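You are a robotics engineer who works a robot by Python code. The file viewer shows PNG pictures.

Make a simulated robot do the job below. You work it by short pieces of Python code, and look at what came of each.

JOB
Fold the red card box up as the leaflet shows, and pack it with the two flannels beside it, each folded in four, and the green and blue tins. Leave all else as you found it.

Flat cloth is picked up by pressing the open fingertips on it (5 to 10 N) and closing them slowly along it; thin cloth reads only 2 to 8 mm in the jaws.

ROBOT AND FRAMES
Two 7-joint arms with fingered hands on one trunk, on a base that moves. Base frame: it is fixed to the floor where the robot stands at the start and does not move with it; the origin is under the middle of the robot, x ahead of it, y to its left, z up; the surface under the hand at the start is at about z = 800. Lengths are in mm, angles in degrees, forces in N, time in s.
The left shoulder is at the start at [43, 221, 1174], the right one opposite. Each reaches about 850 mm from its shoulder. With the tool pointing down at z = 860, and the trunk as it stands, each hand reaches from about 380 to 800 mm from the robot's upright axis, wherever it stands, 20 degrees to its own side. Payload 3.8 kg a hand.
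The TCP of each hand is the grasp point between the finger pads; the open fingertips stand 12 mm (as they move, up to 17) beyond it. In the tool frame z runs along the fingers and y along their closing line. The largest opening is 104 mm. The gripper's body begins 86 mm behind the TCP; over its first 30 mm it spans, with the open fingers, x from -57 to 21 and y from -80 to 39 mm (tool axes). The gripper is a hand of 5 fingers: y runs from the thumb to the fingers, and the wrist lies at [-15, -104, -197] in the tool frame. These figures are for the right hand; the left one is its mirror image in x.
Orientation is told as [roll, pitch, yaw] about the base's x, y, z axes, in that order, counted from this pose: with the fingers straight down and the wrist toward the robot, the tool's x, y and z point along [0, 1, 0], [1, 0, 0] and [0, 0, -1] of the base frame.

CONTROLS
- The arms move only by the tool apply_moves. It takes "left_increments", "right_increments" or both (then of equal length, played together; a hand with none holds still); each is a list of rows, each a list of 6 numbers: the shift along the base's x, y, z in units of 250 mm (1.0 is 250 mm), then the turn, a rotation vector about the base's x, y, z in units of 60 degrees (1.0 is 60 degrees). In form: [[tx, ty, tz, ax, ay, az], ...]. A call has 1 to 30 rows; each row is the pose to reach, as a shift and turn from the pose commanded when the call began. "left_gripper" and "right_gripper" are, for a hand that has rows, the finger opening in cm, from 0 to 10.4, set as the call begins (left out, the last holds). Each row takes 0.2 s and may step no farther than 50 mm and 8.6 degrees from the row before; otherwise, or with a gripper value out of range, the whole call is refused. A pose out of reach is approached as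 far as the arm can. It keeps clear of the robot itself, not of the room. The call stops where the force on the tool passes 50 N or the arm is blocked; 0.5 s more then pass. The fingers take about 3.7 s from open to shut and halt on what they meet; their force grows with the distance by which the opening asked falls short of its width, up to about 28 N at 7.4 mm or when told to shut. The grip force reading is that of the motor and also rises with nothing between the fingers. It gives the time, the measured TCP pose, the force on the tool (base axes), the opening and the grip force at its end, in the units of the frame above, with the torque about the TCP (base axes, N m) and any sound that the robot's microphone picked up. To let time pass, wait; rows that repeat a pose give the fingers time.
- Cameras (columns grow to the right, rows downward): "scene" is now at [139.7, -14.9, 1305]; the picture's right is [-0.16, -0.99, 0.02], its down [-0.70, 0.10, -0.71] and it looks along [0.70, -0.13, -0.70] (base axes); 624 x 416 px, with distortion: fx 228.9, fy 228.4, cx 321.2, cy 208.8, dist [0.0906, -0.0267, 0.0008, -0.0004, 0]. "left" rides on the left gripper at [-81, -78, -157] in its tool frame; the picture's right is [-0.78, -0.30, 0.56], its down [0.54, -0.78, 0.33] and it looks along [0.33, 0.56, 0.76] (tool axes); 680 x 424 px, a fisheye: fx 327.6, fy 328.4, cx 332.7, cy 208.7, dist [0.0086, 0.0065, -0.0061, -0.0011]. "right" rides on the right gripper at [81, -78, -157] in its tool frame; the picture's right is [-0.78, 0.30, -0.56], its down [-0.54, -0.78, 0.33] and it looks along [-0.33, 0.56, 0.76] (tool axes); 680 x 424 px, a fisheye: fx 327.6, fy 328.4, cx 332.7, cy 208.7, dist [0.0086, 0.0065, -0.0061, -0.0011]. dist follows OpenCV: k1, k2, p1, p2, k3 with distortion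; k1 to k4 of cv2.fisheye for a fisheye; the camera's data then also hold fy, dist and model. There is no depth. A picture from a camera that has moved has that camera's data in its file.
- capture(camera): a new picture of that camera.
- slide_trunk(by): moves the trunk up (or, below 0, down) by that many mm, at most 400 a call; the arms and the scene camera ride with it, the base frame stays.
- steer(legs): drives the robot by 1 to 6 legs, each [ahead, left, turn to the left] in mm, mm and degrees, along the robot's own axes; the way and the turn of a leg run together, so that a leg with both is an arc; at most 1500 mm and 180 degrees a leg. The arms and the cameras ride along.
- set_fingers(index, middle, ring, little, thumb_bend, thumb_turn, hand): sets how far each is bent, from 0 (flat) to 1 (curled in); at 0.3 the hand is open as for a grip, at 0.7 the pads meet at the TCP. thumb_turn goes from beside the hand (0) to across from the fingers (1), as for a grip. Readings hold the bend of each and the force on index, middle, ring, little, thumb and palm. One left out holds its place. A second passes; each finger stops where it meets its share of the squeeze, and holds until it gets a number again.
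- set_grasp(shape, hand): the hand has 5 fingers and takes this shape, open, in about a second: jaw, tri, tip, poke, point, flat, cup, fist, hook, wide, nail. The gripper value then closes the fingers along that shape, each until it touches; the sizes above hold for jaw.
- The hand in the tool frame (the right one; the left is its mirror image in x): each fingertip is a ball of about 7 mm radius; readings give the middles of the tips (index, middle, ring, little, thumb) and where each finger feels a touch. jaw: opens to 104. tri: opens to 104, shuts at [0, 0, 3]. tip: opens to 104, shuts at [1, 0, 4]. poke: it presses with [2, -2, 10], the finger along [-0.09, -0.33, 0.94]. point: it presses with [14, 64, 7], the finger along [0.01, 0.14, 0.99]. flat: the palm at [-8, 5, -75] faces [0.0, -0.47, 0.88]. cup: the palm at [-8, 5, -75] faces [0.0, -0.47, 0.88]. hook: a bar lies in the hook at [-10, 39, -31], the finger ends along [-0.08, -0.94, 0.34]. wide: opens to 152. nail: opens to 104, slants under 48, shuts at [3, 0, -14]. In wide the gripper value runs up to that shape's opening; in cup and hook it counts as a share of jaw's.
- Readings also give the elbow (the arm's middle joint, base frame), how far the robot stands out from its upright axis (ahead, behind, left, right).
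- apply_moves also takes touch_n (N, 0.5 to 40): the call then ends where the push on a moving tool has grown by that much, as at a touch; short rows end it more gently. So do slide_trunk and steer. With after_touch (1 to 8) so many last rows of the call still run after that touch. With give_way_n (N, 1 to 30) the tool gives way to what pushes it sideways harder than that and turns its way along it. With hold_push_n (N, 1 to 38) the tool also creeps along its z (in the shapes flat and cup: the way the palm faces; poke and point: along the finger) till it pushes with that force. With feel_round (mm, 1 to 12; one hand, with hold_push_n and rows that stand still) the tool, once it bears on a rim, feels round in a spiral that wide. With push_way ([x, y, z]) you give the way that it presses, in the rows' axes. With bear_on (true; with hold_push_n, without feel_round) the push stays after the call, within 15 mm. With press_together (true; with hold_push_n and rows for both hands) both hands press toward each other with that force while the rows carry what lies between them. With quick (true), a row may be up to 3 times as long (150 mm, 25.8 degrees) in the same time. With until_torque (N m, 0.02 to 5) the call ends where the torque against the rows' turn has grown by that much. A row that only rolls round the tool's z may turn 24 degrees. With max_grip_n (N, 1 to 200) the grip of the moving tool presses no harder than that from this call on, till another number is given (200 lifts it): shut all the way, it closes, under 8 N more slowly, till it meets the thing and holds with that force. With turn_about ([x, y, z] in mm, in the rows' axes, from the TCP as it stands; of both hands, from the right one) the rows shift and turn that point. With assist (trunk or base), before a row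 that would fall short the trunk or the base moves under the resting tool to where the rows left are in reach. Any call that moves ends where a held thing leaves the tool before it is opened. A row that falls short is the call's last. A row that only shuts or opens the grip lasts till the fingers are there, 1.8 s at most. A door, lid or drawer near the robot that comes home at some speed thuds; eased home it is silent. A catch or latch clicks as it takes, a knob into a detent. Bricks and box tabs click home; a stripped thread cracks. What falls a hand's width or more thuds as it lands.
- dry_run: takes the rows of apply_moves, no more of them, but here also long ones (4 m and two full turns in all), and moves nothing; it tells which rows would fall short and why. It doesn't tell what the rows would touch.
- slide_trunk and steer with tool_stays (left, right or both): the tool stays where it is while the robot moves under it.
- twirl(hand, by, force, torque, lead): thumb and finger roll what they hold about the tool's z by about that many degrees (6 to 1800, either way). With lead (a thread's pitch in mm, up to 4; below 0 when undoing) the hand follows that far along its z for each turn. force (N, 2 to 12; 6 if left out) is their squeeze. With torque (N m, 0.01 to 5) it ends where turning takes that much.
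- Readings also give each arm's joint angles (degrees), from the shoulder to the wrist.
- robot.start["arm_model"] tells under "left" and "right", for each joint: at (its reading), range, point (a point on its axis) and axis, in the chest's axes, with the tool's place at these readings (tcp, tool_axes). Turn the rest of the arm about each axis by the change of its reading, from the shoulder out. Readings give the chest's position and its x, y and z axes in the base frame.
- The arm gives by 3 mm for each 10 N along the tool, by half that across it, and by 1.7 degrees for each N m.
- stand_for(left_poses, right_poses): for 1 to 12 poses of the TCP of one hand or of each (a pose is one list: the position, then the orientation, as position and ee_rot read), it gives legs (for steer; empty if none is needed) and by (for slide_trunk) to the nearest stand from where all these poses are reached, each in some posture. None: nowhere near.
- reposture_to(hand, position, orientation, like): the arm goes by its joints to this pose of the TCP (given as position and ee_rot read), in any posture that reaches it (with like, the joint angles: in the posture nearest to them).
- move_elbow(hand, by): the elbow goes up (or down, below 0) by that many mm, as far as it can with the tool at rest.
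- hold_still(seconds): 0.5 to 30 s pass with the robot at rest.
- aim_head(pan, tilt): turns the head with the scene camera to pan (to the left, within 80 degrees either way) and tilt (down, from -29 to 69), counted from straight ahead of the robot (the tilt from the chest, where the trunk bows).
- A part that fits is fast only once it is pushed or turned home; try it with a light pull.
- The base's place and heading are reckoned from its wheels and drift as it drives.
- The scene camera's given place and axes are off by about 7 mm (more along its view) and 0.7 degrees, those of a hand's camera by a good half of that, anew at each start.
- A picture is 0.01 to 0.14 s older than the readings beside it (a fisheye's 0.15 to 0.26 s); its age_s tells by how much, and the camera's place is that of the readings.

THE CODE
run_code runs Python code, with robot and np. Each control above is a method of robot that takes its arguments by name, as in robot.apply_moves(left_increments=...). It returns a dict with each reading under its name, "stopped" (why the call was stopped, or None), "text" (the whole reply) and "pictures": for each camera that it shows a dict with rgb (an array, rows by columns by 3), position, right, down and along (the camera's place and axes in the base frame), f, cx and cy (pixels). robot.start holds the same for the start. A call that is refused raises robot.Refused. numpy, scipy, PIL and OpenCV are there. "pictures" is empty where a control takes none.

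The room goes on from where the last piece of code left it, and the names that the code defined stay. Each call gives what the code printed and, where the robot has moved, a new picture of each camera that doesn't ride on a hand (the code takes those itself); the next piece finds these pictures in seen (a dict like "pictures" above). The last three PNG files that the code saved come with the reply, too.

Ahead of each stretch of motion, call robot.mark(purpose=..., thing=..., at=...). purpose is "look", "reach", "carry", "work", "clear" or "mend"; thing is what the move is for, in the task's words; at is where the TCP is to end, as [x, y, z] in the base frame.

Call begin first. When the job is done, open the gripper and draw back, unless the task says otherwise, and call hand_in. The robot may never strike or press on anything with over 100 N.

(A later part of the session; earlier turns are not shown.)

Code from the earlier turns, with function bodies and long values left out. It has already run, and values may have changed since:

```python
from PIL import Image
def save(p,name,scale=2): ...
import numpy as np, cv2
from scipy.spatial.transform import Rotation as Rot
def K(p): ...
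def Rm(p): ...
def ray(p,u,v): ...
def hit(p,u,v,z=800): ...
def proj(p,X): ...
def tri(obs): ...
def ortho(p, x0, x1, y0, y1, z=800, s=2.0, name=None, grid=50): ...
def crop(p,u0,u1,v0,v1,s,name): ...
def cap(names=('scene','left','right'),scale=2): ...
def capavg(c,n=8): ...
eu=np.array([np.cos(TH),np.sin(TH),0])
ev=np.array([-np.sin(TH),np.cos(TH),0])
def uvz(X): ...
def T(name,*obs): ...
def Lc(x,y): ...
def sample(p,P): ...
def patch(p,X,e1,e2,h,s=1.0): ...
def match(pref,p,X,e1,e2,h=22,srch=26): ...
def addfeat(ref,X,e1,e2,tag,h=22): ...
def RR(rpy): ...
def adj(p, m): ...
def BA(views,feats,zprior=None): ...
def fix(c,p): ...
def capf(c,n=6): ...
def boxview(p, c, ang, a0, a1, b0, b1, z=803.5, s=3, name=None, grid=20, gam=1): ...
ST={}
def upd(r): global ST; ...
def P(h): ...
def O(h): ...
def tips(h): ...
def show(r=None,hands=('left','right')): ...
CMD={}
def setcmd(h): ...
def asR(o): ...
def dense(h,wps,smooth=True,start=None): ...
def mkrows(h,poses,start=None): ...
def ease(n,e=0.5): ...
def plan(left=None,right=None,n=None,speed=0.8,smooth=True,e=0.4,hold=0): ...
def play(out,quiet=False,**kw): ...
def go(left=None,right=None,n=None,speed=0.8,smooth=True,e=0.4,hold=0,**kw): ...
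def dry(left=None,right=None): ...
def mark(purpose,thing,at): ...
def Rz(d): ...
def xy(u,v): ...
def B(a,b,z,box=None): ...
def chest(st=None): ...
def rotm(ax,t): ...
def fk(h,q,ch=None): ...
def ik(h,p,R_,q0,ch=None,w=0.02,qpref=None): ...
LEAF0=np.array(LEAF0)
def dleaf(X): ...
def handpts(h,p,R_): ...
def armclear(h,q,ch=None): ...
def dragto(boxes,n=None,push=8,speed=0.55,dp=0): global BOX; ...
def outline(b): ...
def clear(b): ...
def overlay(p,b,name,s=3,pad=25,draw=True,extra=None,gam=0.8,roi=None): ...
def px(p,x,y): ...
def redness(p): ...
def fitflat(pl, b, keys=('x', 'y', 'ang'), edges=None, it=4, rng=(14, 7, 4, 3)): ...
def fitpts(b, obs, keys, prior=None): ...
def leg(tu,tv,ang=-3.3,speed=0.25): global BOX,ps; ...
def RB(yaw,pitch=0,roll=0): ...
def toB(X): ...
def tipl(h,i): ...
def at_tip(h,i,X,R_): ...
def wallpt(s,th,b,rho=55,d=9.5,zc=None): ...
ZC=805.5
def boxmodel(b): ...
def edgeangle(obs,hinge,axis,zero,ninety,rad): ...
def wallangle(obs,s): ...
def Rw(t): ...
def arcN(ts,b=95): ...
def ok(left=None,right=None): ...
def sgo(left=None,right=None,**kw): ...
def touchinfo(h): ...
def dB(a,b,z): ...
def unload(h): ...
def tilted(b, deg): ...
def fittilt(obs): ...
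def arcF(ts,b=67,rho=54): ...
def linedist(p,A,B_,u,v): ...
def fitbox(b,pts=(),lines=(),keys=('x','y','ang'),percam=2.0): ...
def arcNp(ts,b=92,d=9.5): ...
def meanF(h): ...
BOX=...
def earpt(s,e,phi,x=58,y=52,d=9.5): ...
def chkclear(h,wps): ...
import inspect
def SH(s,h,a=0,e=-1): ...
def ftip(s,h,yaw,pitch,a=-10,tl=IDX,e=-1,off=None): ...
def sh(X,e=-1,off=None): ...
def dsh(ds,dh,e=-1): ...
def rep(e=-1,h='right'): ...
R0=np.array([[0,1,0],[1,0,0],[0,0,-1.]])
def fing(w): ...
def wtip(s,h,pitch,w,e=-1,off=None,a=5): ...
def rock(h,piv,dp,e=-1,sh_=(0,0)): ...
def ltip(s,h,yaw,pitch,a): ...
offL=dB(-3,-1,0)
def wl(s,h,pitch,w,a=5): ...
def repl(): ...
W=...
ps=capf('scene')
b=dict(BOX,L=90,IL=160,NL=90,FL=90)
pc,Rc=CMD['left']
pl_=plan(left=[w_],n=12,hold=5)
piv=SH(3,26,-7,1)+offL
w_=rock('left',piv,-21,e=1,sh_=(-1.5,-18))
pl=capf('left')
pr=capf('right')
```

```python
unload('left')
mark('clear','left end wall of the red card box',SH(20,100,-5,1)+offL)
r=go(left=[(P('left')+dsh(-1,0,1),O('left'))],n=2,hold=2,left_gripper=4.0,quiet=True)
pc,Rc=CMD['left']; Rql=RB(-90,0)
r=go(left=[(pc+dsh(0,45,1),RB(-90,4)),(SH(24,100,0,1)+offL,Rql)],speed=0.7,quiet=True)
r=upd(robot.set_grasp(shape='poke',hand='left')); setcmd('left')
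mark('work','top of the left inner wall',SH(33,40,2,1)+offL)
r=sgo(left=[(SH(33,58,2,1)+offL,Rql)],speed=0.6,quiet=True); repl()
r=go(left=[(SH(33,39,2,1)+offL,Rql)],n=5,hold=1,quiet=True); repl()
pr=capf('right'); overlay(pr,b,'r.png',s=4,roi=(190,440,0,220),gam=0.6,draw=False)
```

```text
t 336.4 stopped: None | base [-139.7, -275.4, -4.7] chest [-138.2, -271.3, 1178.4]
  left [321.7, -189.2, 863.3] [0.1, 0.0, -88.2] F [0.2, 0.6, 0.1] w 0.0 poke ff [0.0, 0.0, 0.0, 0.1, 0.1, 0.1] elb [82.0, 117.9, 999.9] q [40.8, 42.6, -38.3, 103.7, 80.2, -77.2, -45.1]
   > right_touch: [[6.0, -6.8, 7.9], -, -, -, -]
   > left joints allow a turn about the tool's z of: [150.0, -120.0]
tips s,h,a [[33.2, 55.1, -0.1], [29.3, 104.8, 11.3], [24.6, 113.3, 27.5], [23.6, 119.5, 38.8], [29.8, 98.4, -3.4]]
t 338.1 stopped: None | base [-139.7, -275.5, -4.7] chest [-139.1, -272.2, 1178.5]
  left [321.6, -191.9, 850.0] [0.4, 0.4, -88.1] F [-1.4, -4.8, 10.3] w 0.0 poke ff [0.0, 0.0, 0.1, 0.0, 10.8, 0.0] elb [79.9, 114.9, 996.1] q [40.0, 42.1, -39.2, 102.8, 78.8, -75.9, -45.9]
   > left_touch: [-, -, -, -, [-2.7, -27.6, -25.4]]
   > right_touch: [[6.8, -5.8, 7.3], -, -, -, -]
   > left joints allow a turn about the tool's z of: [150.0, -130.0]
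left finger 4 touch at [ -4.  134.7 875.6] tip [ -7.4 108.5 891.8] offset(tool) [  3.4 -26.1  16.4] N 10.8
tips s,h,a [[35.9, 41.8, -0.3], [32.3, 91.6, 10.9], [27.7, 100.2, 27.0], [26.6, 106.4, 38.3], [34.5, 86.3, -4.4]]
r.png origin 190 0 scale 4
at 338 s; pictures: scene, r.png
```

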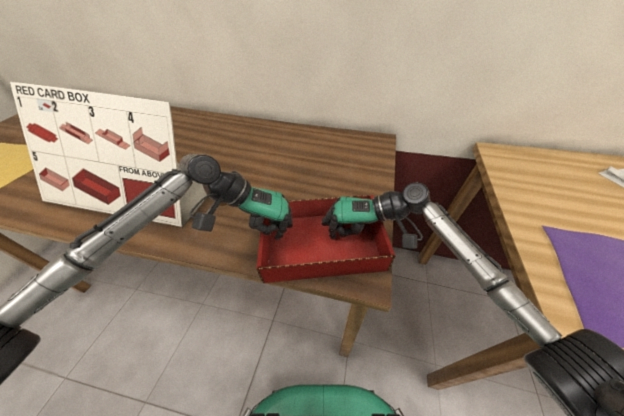

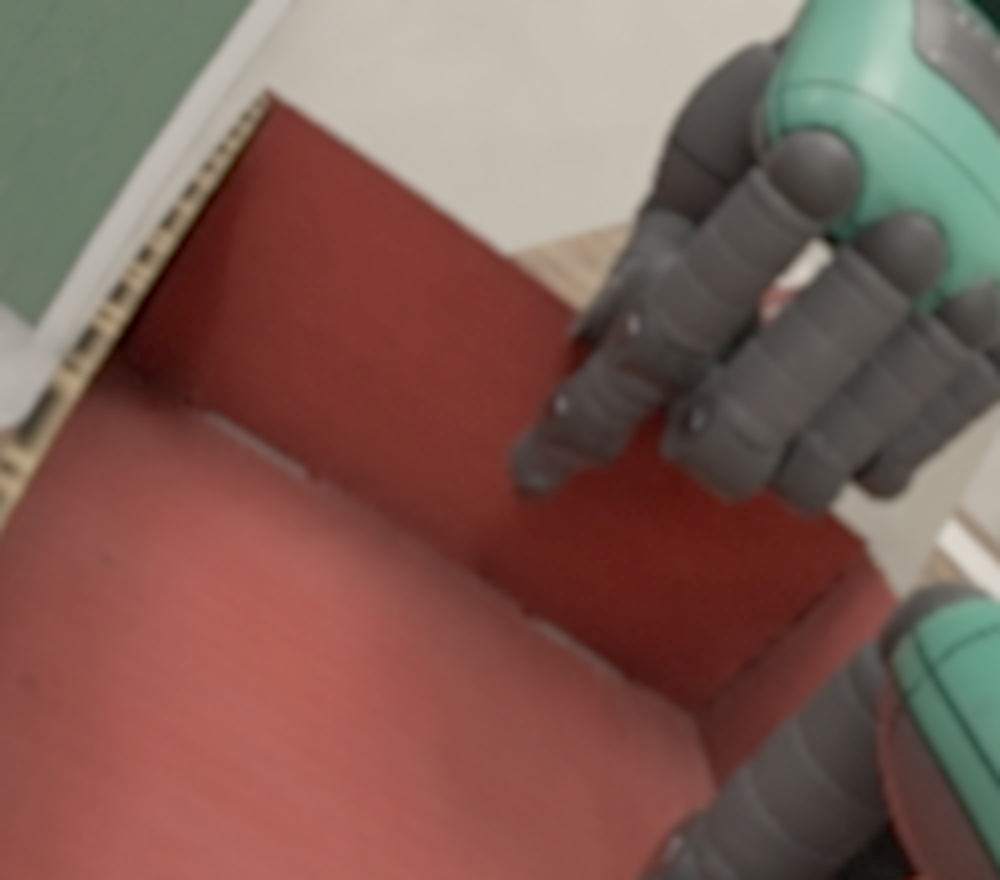

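```python
r=go(left=[(SH(30.5,27,2,1)+offL,Rql)],n=5,hold=2,quiet=True); repl()
pr=capf('right',8); overlay(pr,b,'r.png',s=4,roi=(190,440,0,220),gam=0.6,draw=False)
```

```text
t 340.0 stopped: None | base [-139.8, -275.5, -4.7] chest [-140.2, -273.3, 1178.6]
  left [321.9, -191.7, 842.6] [0.7, 1.2, -88.1] F [-0.4, -11.0, 18.4] w 0.0 poke ff [0.0, 0.0, 0.0, 0.0, 21.0, 0.0] elb [79.0, 114.0, 994.0] q [39.7, 41.8, -39.8, 102.2, 77.8, -75.4, -46.3]
   > left_mean force: [-1.32, -10.98, 18.22]
   > left_touch: [-, -, -, -, [-2.0, -34.5, -30.4]]
   > right_mean force: [1.11, 1.44, 14.81]
   > right_touch: [[6.4, -3.2, 9.0], -, -, -, -]
   > left joints allow a turn about the tool's z of: [140.0, -150.0]
left finger 4 touch at [ -3.2 141.3 873.7] tip [ -6.7 109.8 883.8] offset(tool) [  3.5 -31.3  10.8] N 21.0
tips s,h,a [[35.7, 34.4, 0.0], [32.7, 84.3, 10.9], [28.3, 93.1, 27.0], [27.3, 99.3, 38.3], [33.2, 78.3, -3.7]]
r.png origin 190 0 scale 4
at 340 s; pictures: scene, r.png
```

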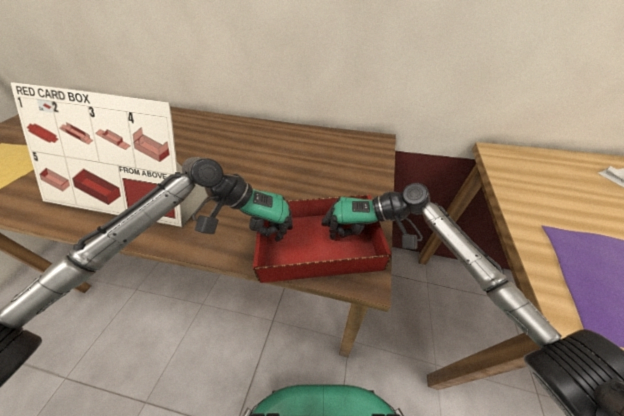

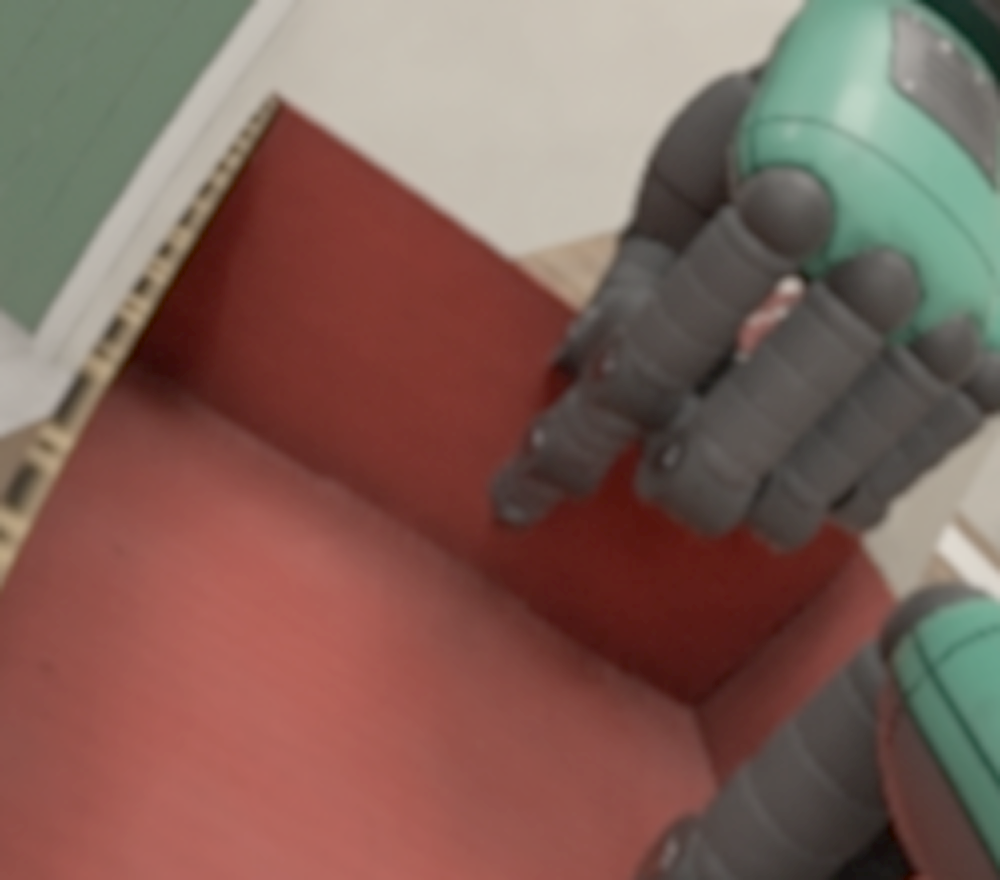

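```python
def RP():
    x,y,hd=ST['robot x, y, heading']; return np.array([x,y,0.]),hd
def rel(ah,lf,z,yaw=0,pitch=0,roll=0):
    o,hd=RP(); return (o+Rz(hd)@np.array([ah,lf,z],float),Rz(hd+yaw)@RR([roll,pitch,0]))
unload('left')
mark('clear','red card box',rel(400,260,965)[0])
r=go(left=[(SH(34,70,2,1)+offL,Rql),(SH(25,120,-5,1)+offL,RB(-82,-4))],speed=0.6,quiet=True)
pr=capf('right',8); overlay(pr,b,'r.png',s=4,roi=(190,440,0,220),gam=0.6,draw=False)
unload('right')
WL=[rel(400,260,965,-45,-8)]; WR=[at_tip('right',0,B(6,-28,875),RB(78,-22)),at_tip('right',0,B(-15,-110,935),RB(62,-14)),rel(400,-260,965,45,-8)]
chkclear('left',WL)
r=sgo(left=WL,right=WR,speed=0.7)
ps=capf('scene',10); overlay(ps,dict(BOX,L=90,IL=180,NL=90,FL=90),'s.png',s=0,pad=30,draw=False)
```

```text
r.png origin 190 0 scale 4
leaflet clearance [(164, 303)]
t 344.7 stopped: None | base [-139.7, -275.4, -4.7] chest [-136.7, -271.5, 1178.2]
  left [280.1, -46.2, 962.7] [-0.6, -9.5, -49.9] F [0.4, 0.4, -0.1] w 0.0 poke ff [0.0, 0.0, 0.0, 0.1, 0.0, 0.1] elb [-78.1, 220.1, 1069.1] q [-18.6, 66.5, 27.3, 131.1, 88.4, -59.6, -18.8]
  right [236.5, -568.4, 964.0] [-0.1, -7.8, 40.4] F [0.2, -0.2, -0.5] w 0.0 poke ff [0.1, 0.0, 0.0, 0.1, 0.0, 0.0] elb [-146.2, -739.0, 1013.9] q [-7.6, 55.0, 23.1, 131.0, 81.5, -73.3, -19.6]
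   > left joints allow a turn about the tool's z of: [180.0, -40.0]
   > right joints allow a turn about the tool's z of: [40.0, -180.0]
s.png origin 224 163 scale 7
at 345 s; pictures: scene, r.png, s.png
```

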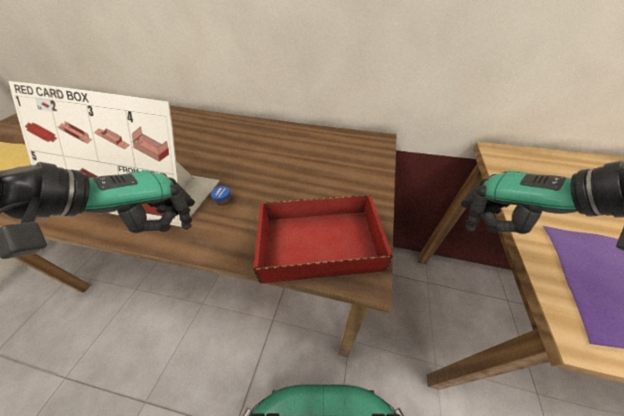

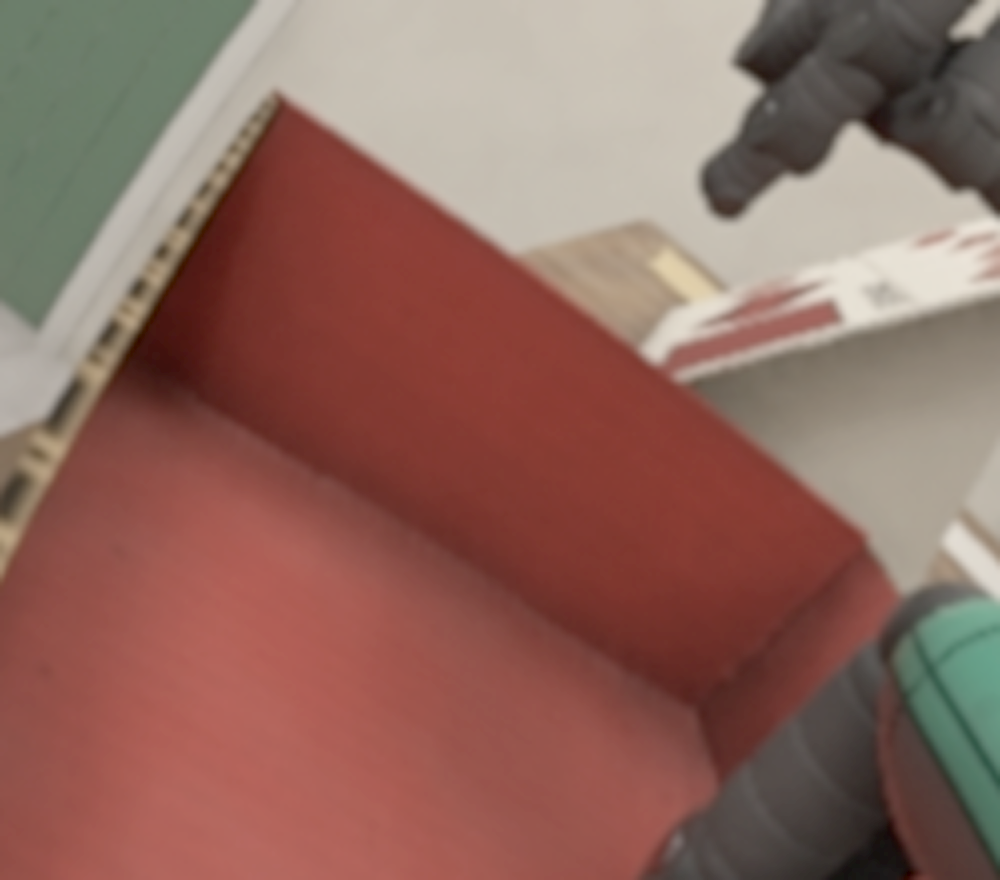

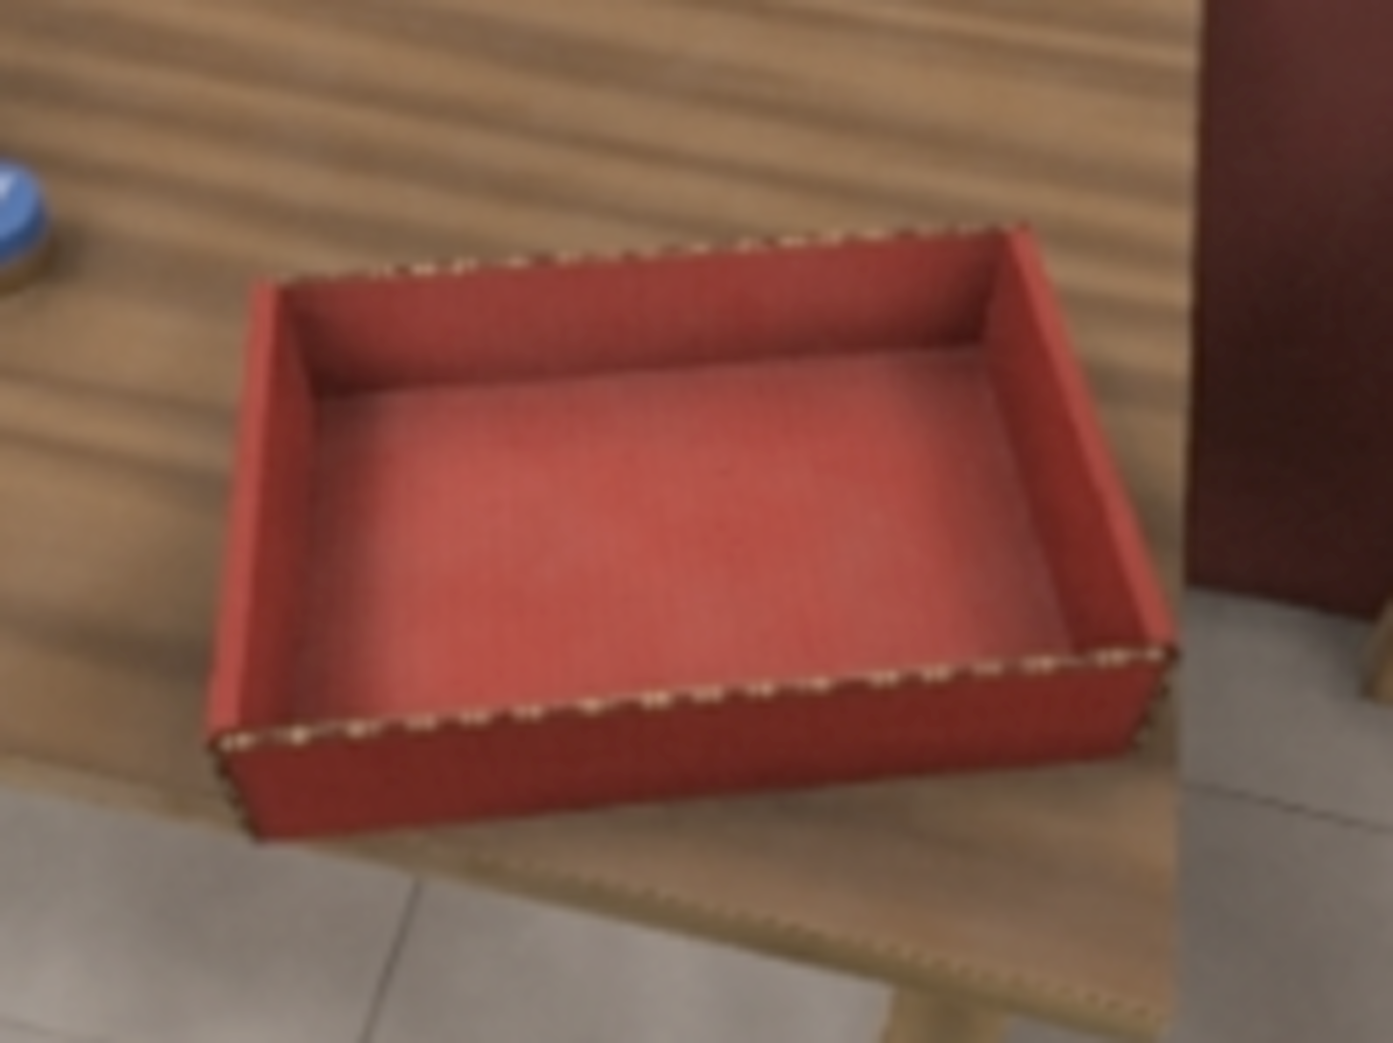

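```python
pts=[(('N',1),px(ps,228,742)),(('N',2),px(ps,1163,652)),(('F',1),px(ps,268,284)),(('F',2),px(ps,1018,226))]
b2=fitbox(BOX,pts,keys=('x','y','ang'),percam=0.5); BOX.update({k:b2[k] for k in('c','ang')}); BOX.update(L=90,IL=180,NL=90,FL=90,N=89,F=89)
print(uvz(B(0,0,ZC)))
def leg_to(u,v,hd):
    o,h0=RP(); d=Rz(-h0)@(np.array([*xy(u,v)[:2],0])-o); th=np.radians(hd-h0)
    V=np.eye(2) if abs(th)<1e-4 else np.array([[np.sin(th),-(1-np.cos(th))],[1-np.cos(th),np.sin(th)]])/th
    l=np.linalg.solve(V,d[:2]); return [float(l[0]),float(l[1]),float(hd-h0)]
TH=-17.2
lg=leg_to(-90,900,TH); print(lg, xy(-90,900))
mark('reach','yellow flannel',[*xy(330,900)[:2],965])
r=upd(robot.steer(legs=[lg])); setcmd('left'); setcmd('right'); show(r); print(uvz(RP()[0]))
ps=capf('scene',10); crop(ps,0,624,0,416,2,'s.png')
```

```text
{'x': 324.1, 'y': -296.7, 'ang': 1.8} off {'scene': [-0.0, 0.0, -0.2]} res [-1.3  0.7  1.6  0.3 -0.5 -1.5  0.1 -1.4]
[ 397.4 -187.6  805.5]
[93.5441881279707, 1203.7567932078755, -12.5] [180.16 886.36]
t 351.9 stopped: None | base [177.0, 893.6, -16.7] chest [179.4, 895.1, 1178.2]
  left [633.9, 1027.6, 962.4] [-0.6, -9.5, -62.0] F [0.5, 0.2, 0.0] w 0.0 poke ff [0.1, 0.1, 0.0, 0.0, 0.0, 0.0] elb [340.1, 1363.1, 1069.0] q [-18.6, 66.5, 27.3, 131.1, 88.4, -59.6, -18.8]
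  right [481.3, 526.4, 963.5] [-0.1, -7.8, 28.3] F [0.2, -0.4, -0.4] w 0.0 poke ff [0.1, 0.1, 0.0, 0.0, 0.1, 0.0] elb [70.9, 440.1, 1014.0] q [-7.7, 55.0, 23.1, 131.0, 81.5, -73.2, -19.7]
[-95.2 906.    0. ]
at 352 s; pictures: scene, s.png
```

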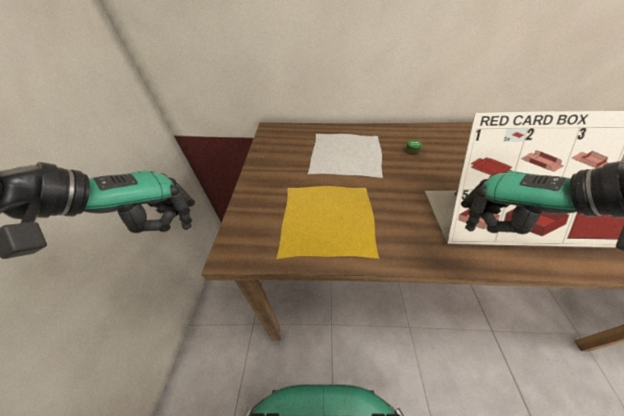

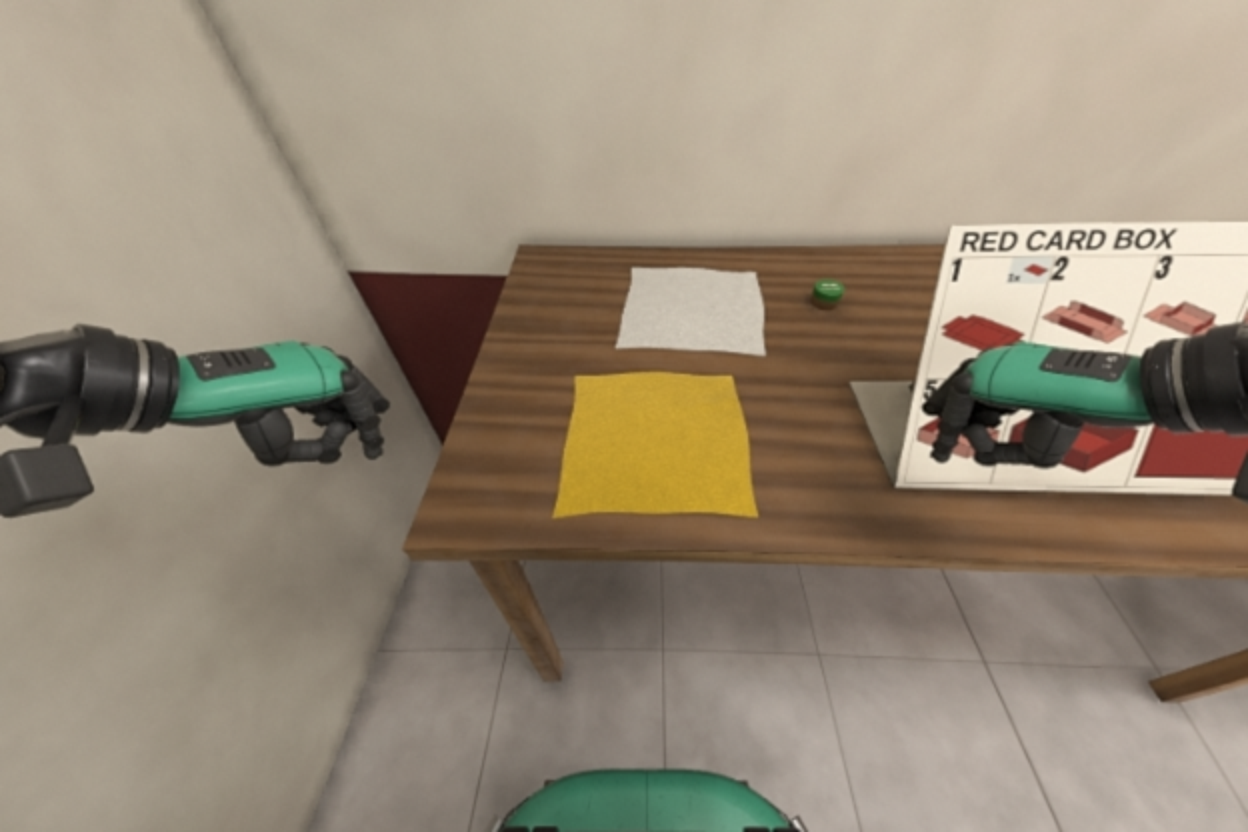

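```python
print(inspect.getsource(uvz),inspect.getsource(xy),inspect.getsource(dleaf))
def h2(x,y,z=802): return uvz(hit(ps,(x+0.5)/2-0.5,(y+0.5)/2-0.5,z))
for n,(x,y) in dict(tabNL=(405,549),tabFL=(520,245),tabF=(1000,561),leafBL=(896,486),leafB=(1200,492),foot=(850,381),yNL=(553,517),yNR=(758,517),yFL=(575,376),yFR=(734,376),gNL=(615,348),gNR=(766,355),gFL=(632,267),gFR=(756,272)).items(): print(n,h2(x,y))
print('tin',h2(829,287,834),'wall base',h2(377,652,0),h2(410,560,0), 'leaf top',h2(951,226,1062))
def tview(p,u0,u1,v0,v1,z=803,s=3,name='t.png',grid=20,gam=1):
    return boxview(p,[0,0],TH,u0,u1,v0,v1,z=z,s=s,name=name,grid=grid,gam=gam)
tview(ps,260,1000,540,1200,s=1.6,grid=50)
pl=capf('left'); pr=capf('right'); crop(pl,0,680,0,424,2,'l.png'); crop(pr,0,680,0,424,2,'r.png')
```

```text
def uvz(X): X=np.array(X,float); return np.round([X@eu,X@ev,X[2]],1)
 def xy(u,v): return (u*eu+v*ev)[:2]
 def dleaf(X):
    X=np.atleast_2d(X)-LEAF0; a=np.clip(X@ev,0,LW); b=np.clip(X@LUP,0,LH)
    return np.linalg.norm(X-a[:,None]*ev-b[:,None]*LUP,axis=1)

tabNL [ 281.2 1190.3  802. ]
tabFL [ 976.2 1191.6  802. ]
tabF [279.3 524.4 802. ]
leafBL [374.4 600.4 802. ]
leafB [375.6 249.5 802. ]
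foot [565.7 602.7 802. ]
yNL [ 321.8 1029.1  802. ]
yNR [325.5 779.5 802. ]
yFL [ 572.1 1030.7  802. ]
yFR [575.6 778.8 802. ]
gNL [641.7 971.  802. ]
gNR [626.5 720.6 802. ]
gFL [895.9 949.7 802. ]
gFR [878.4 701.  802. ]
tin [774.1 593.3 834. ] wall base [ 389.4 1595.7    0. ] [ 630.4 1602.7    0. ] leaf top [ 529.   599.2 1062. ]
at 352 s; pictures: t.png, l.png, r.png
```

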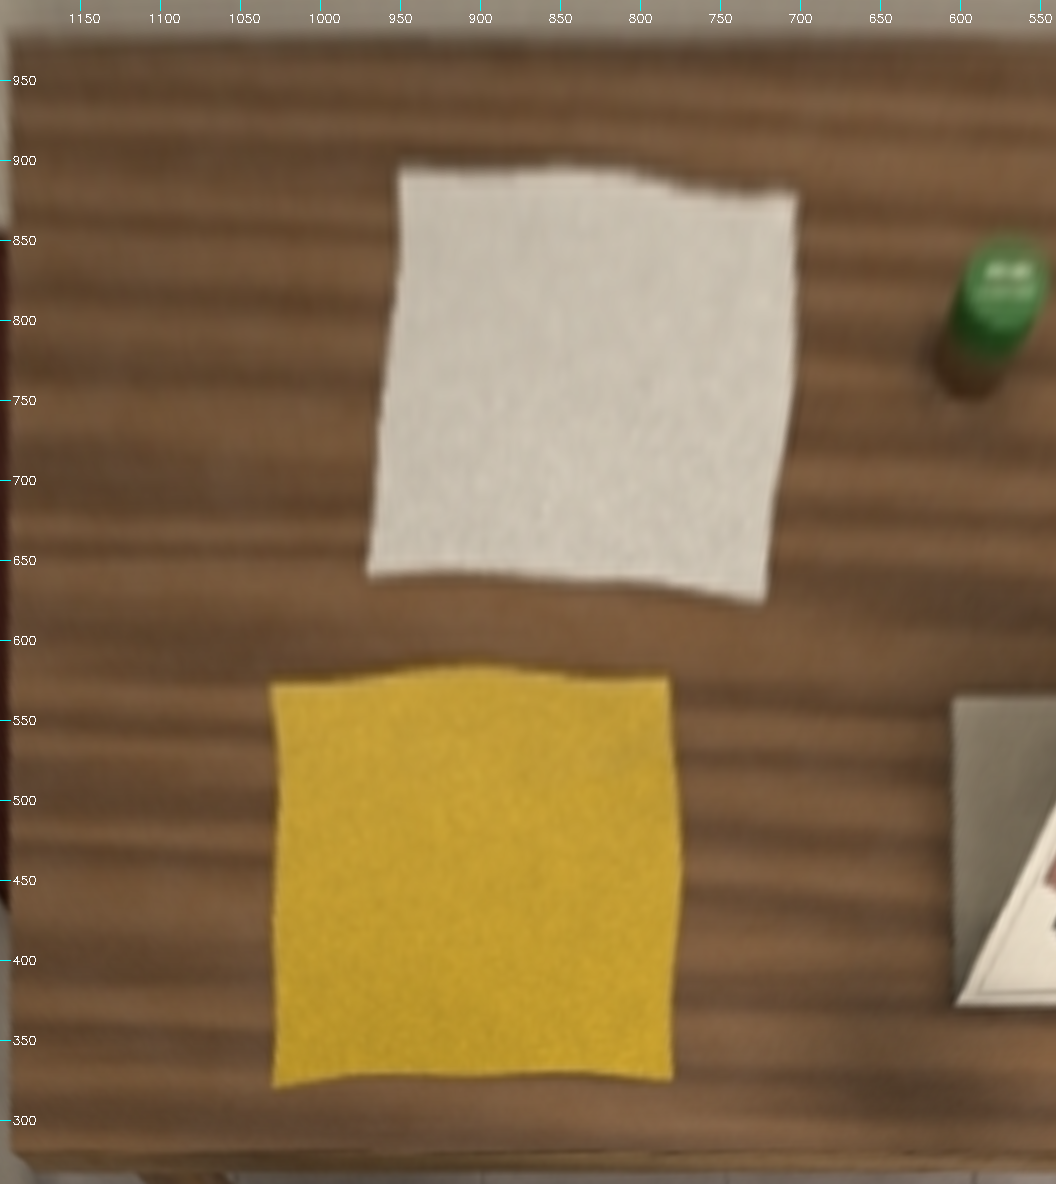

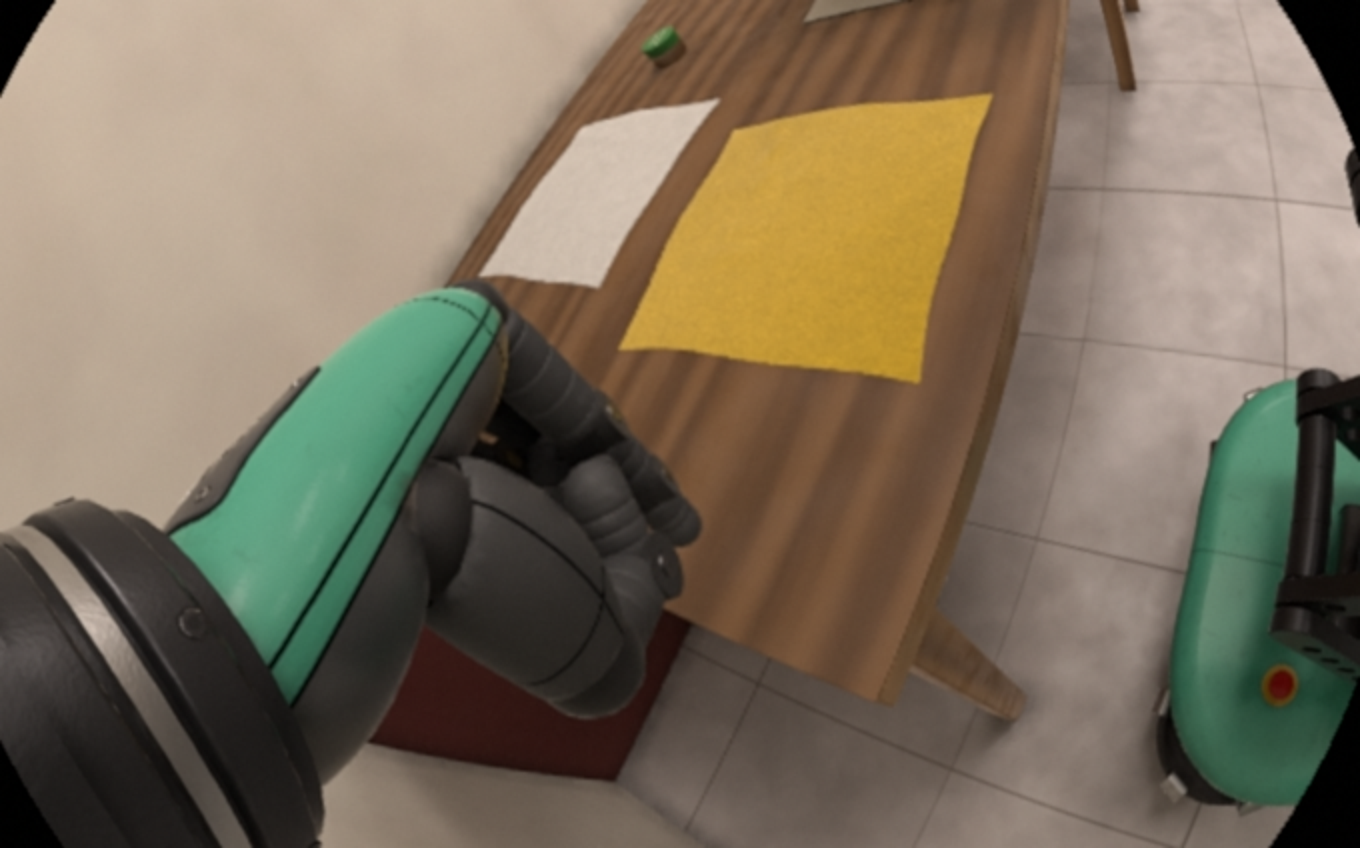

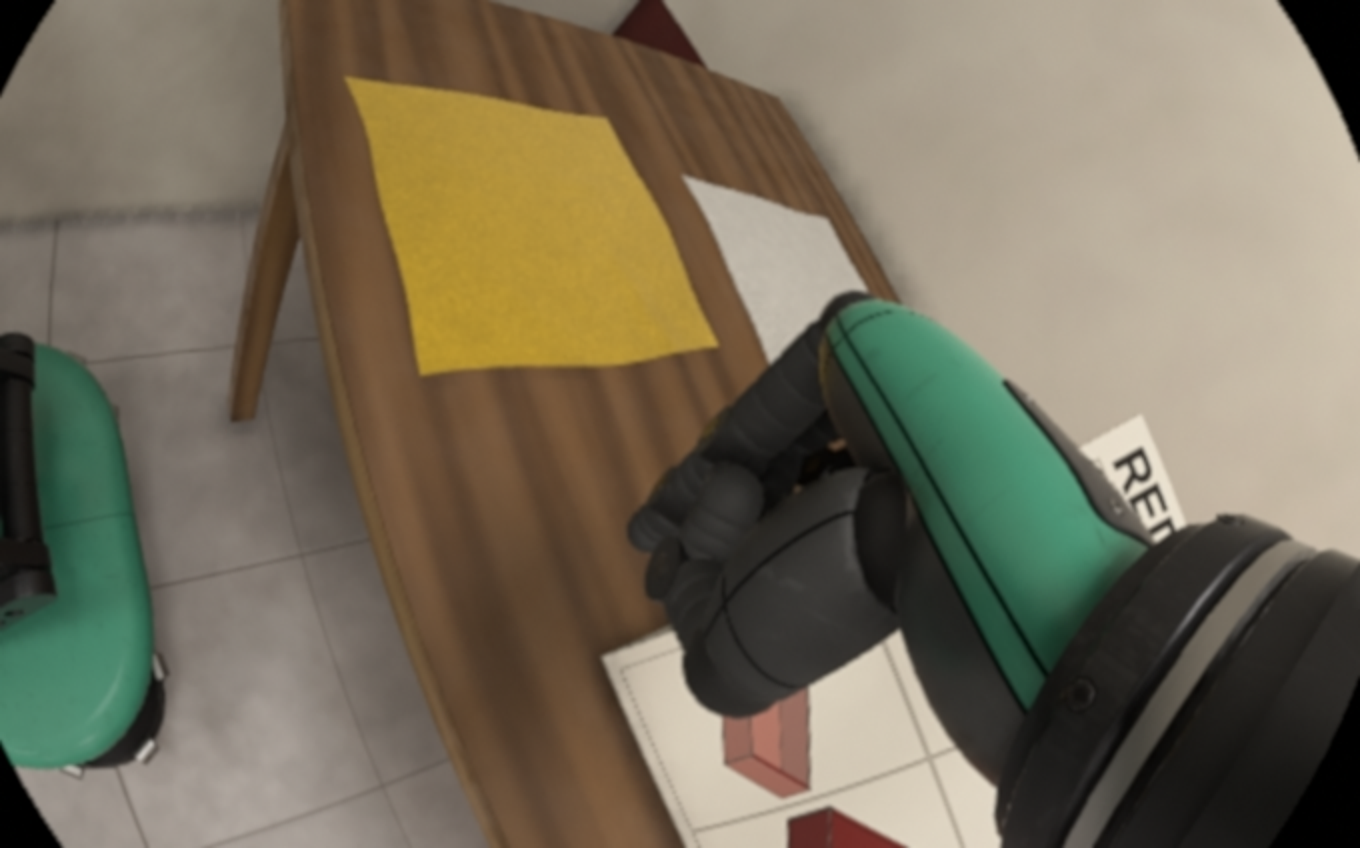

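```python
LEAF0=LEAF0+4*eu+4*ev
def T3(u,v,z): return np.array([*xy(u,v),z],float)
def RT(yaw,pitch=0,roll=0): return Rz(TH+yaw)@RR([roll,pitch,0])
for p,pp in((pl,[(920,382),(993,95),(620,350),(733,130)]),(pr,[(345,76),(421,376),(608,118),(718,346)])):
    print([uvz(hit(p,(x+.5)/2-.5,(y+.5)/2-.5,803))[:2].tolist() for x,y in pp])
RL,RRt=RT(-18,-1),RT(18,-1)
WL=[(T3(340,1040,890),RT(-28,-4)),(T3(352,1005,836),RL)]; WR=[(T3(335,760,895),RT(28,-4)),(T3(354,803,838),RRt)]
F_L=[(T3(435,1005,900),RL),(T3(520,1005,820),RL)]; F_R=[(T3(435,803,900),RRt),(T3(520,803,820),RRt)]
chkclear('right',WR+F_R); print(ok(left=WL+F_L,right=WR+F_R))
q=np.array(ST['left_joint angles'])
for p_,R_ in WL+F_L: q,e_=ik('left',p_,R_,q); print(uvz(fk('left',q)[2][3]))
```

```text
[[317.8, 1032.0], [319.4, 788.2], [567.4, 1032.5], [570.1, 787.0]]
[[321.7, 1033.4], [326.7, 780.6], [579.0, 1037.8], [579.5, 784.8]]
leaflet clearance [(141, 236), (161, 228), (145, 198), (107, 128)]
True
[   7.2 1287.2  934.4]
[  13.6 1243.6  912.4]
[  97.2 1214.6  938.2]
[ 127.3 1184.7  951.1]
at 352 s; pictures: scene
```

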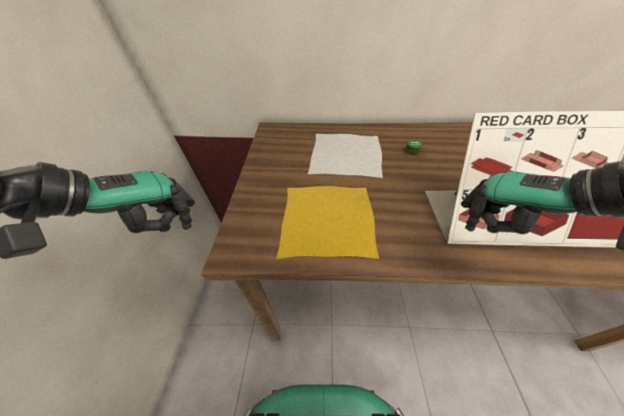

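```python
mark('reach','near corners of the yellow flannel',WL[-1][0])
upd(robot.set_grasp(shape='jaw',hand='left')); upd(robot.set_grasp(shape='jaw',hand='right')); setcmd('left'); setcmd('right')
WL[-1]=(T3(348,1008,830),RL); WR[-1]=(T3(353,805,832),RRt)
r=sgo(left=WL,right=WR,n=12,left_gripper=3.2,right_gripper=3.2)
for h in('left','right'): print(h,[uvz(t).tolist() for t in tips(h)])
ps=capf('scene'); pl=capf('left'); pr=capf('right')
def dots(p,X,name,s=2,roi=None,col=(0,255,255),gam=0.9):
    H,W_=p['rgb'].shape[:2]; u0,u1,v0,v1=roi or (0,W_,0,H)
    im=cv2.resize(p['rgb'][v0:v1,u0:u1],None,fx=s,fy=s,interpolation=cv2.INTER_CUBIC); im=(255*(im/255.)**gam).astype(np.uint8)
    if len(X):
        for q in (proj(p,np.array(X))-[u0,v0]+0.5)*s-0.5: cv2.circle(im,(int(q[0]),int(q[1])),3,col,-1)
    Image.fromarray(im).save(name); p['_o']=(u0,v0,s)
YC=[T3(321,1031,803),T3(325,782,803),T3(573,1033,803),T3(575,782,803)]
def foot(h,z=803): X=tips(h).copy(); X[:,2]=z; return list(X[[0,1,4]])
dots(pl,YC+foot('left'),'l.png'); dots(pr,YC+foot('right'),'r.png')
```

```text
t 356.7 stopped: None | base [177.0, 893.6, -16.7] chest [179.6, 894.6, 1177.9]
  left [630.7, 859.9, 829.8] [-0.1, -0.9, -35.2] F [0.0, 0.1, -0.3] w 31.1 jaw ff [0.0, 0.0, 0.0, 0.0, 0.0, 0.0] elb [429.1, 1232.9, 961.0] q [26.8, 40.5, -42.7, 123.3, 22.9, -74.1, 36.4]
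  right [575.1, 664.6, 831.7] [0.1, -1.0, 0.9] F [0.2, -0.3, -0.2] w 32.0 jaw ff [0.0, 0.1, 0.0, 0.0, 0.0, 0.0] elb [185.1, 504.9, 934.1] q [18.9, 34.1, -32.7, 123.6, 20.1, -76.9, 28.1]
   > left joints allow a turn about the tool's z of: [220.0, -80.0]
   > right joints allow a turn about the tool's z of: [80.0, -210.0]
left [[368.3, 995.2, 826.7], [372.2, 1010.8, 826.1], [379.6, 1025.8, 829.3], [386.3, 1040.9, 841.6], [325.3, 1015.1, 826.1]]
right [[372.8, 818.0, 828.3], [379.5, 801.8, 828.1], [384.0, 786.7, 831.3], [391.0, 772.1, 844.0], [329.8, 797.6, 827.8]]
at 357 s; pictures: scene, l.png, r.png
```

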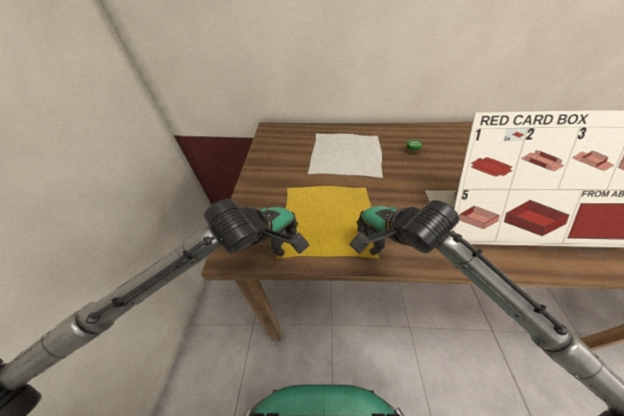

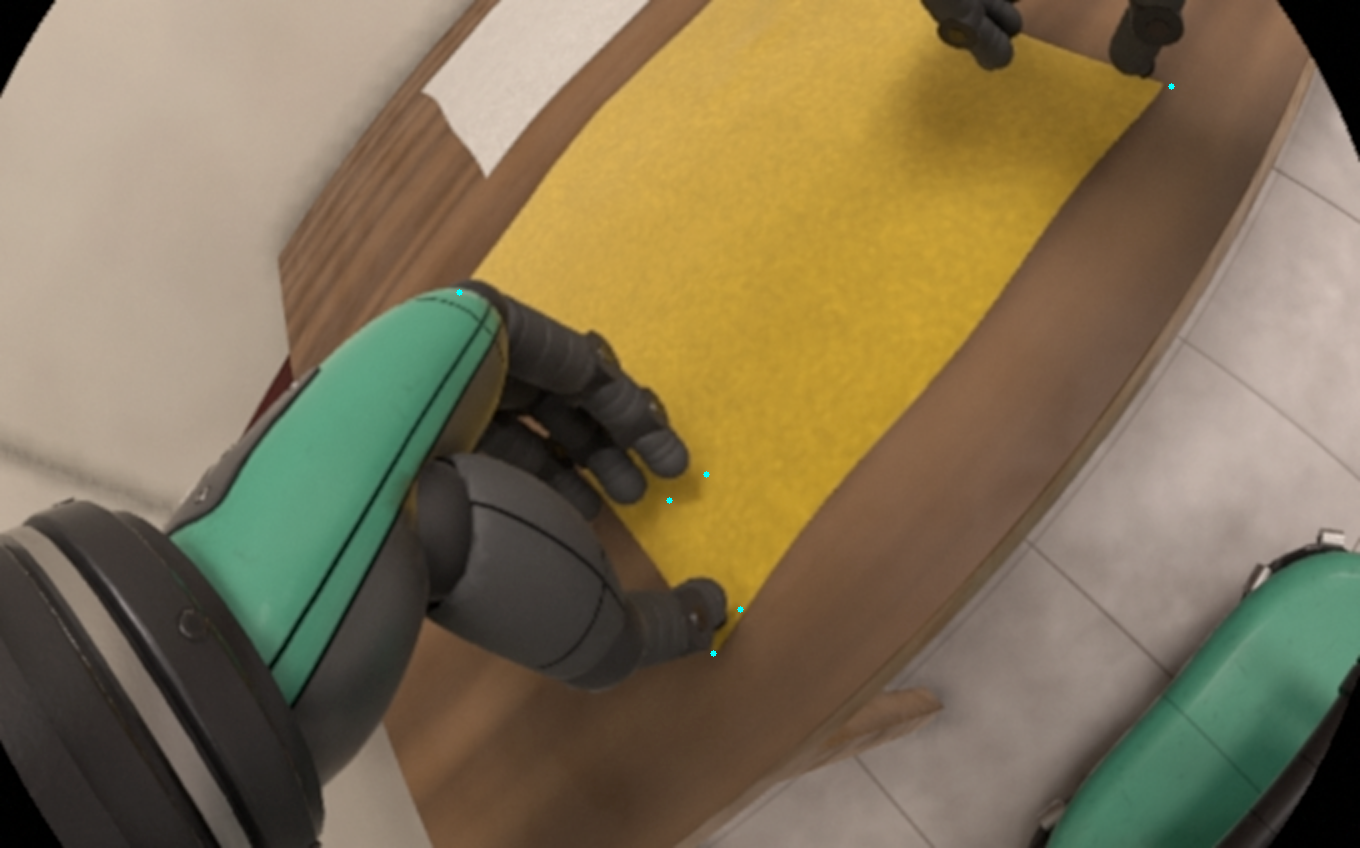

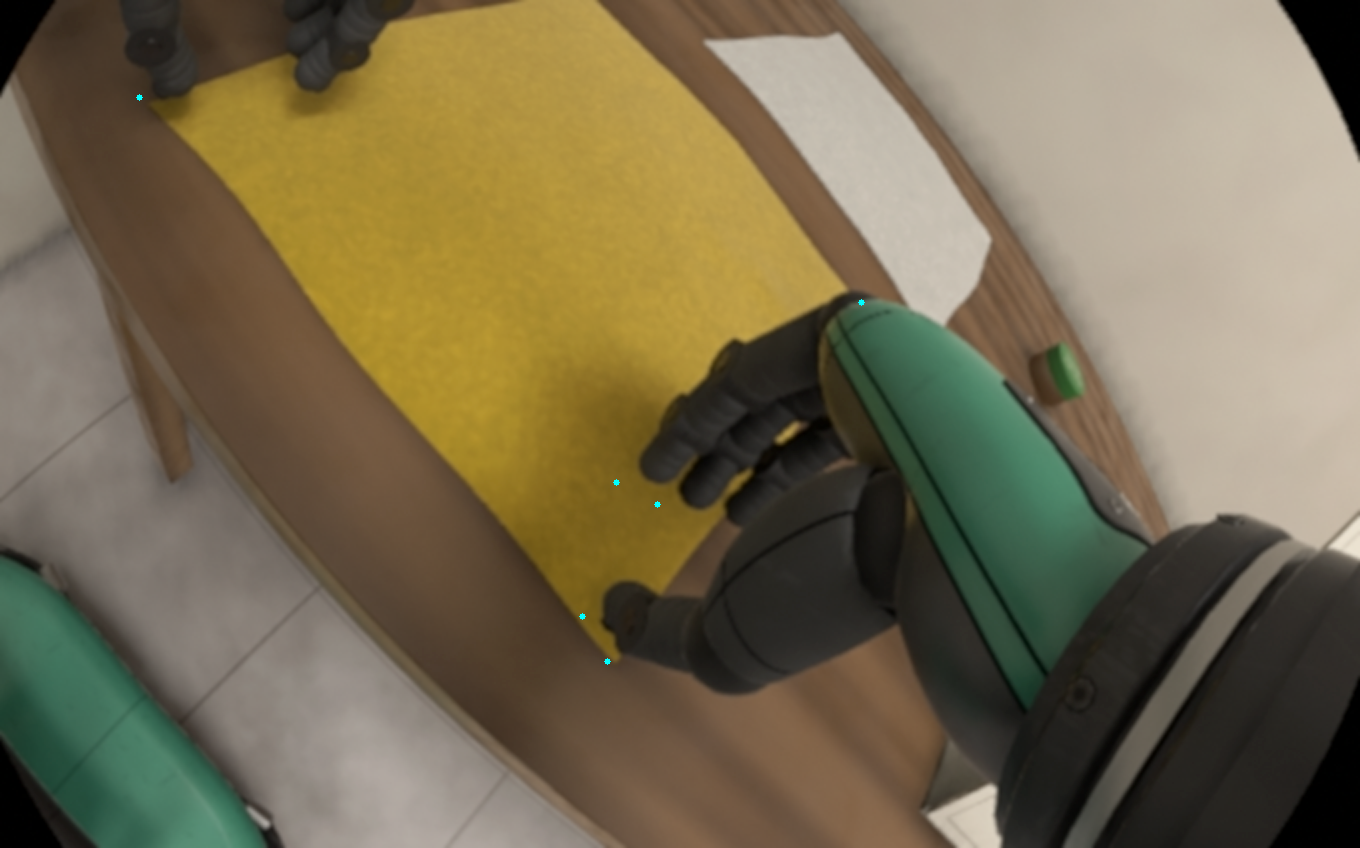

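```python
mark('work','pinch the near corners of the yellow flannel',T3(351,1008,812))
r=go(left=[(T3(351,1008,816),RL)],right=[(T3(356,805,818),RRt)],n=3,quiet=True)
Z=[[0]*6]
r=upd(robot.apply_moves(left_increments=Z*4,right_increments=Z*4,hold_push_n=7)); setcmd('left'); setcmd('right'); show(r)
for h in('left','right'): print(h,[uvz(t).tolist() for t in tips(h)])
```

```text
t 358.9 stopped: None | base [177.0, 893.6, -16.7] chest [177.8, 895.2, 1178.0]
  left [633.3, 859.2, 815.3] [0.0, -1.0, -35.3] F [0.2, 0.9, 7.5] w 32.0 jaw ff [0.1, 0.0, 0.1, 0.0, 0.4, 0.1] elb [424.9, 1230.9, 958.1] q [26.0, 40.0, -43.4, 121.1, 21.7, -71.6, 35.9]
  right [578.4, 664.0, 815.6] [0.2, -1.0, 0.9] F [-0.4, -0.5, 9.0] w 30.4 jaw ff [0.0, 0.1, 0.0, 0.1, 3.8, 0.1] elb [182.9, 507.9, 932.1] q [18.2, 33.6, -33.4, 121.0, 19.2, -74.1, 27.6]
   > left_mean force: [0.27, 0.66, 6.16]
   > left_touch: [-, -, -, -, [-3.6, -27.6, 12.3]]
   > right_mean force: [-0.19, -0.42, 5.77]
   > right_touch: [-, -, -, -, [3.3, -27.1, 12.5]]
   > left joints allow a turn about the tool's z of: [210.0, -90.0]
   > right joints allow a turn about the tool's z of: [90.0, -210.0]
left [[371.0, 995.3, 812.2], [374.9, 1010.8, 811.7], [382.3, 1025.9, 814.9], [389.0, 1040.9, 827.3], [328.1, 1015.2, 811.6]]
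right [[376.1, 818.4, 812.2], [382.9, 802.2, 812.0], [387.3, 787.1, 815.1], [394.4, 772.4, 827.8], [333.1, 798.0, 811.7]]
at 359 s; pictures: scene
```

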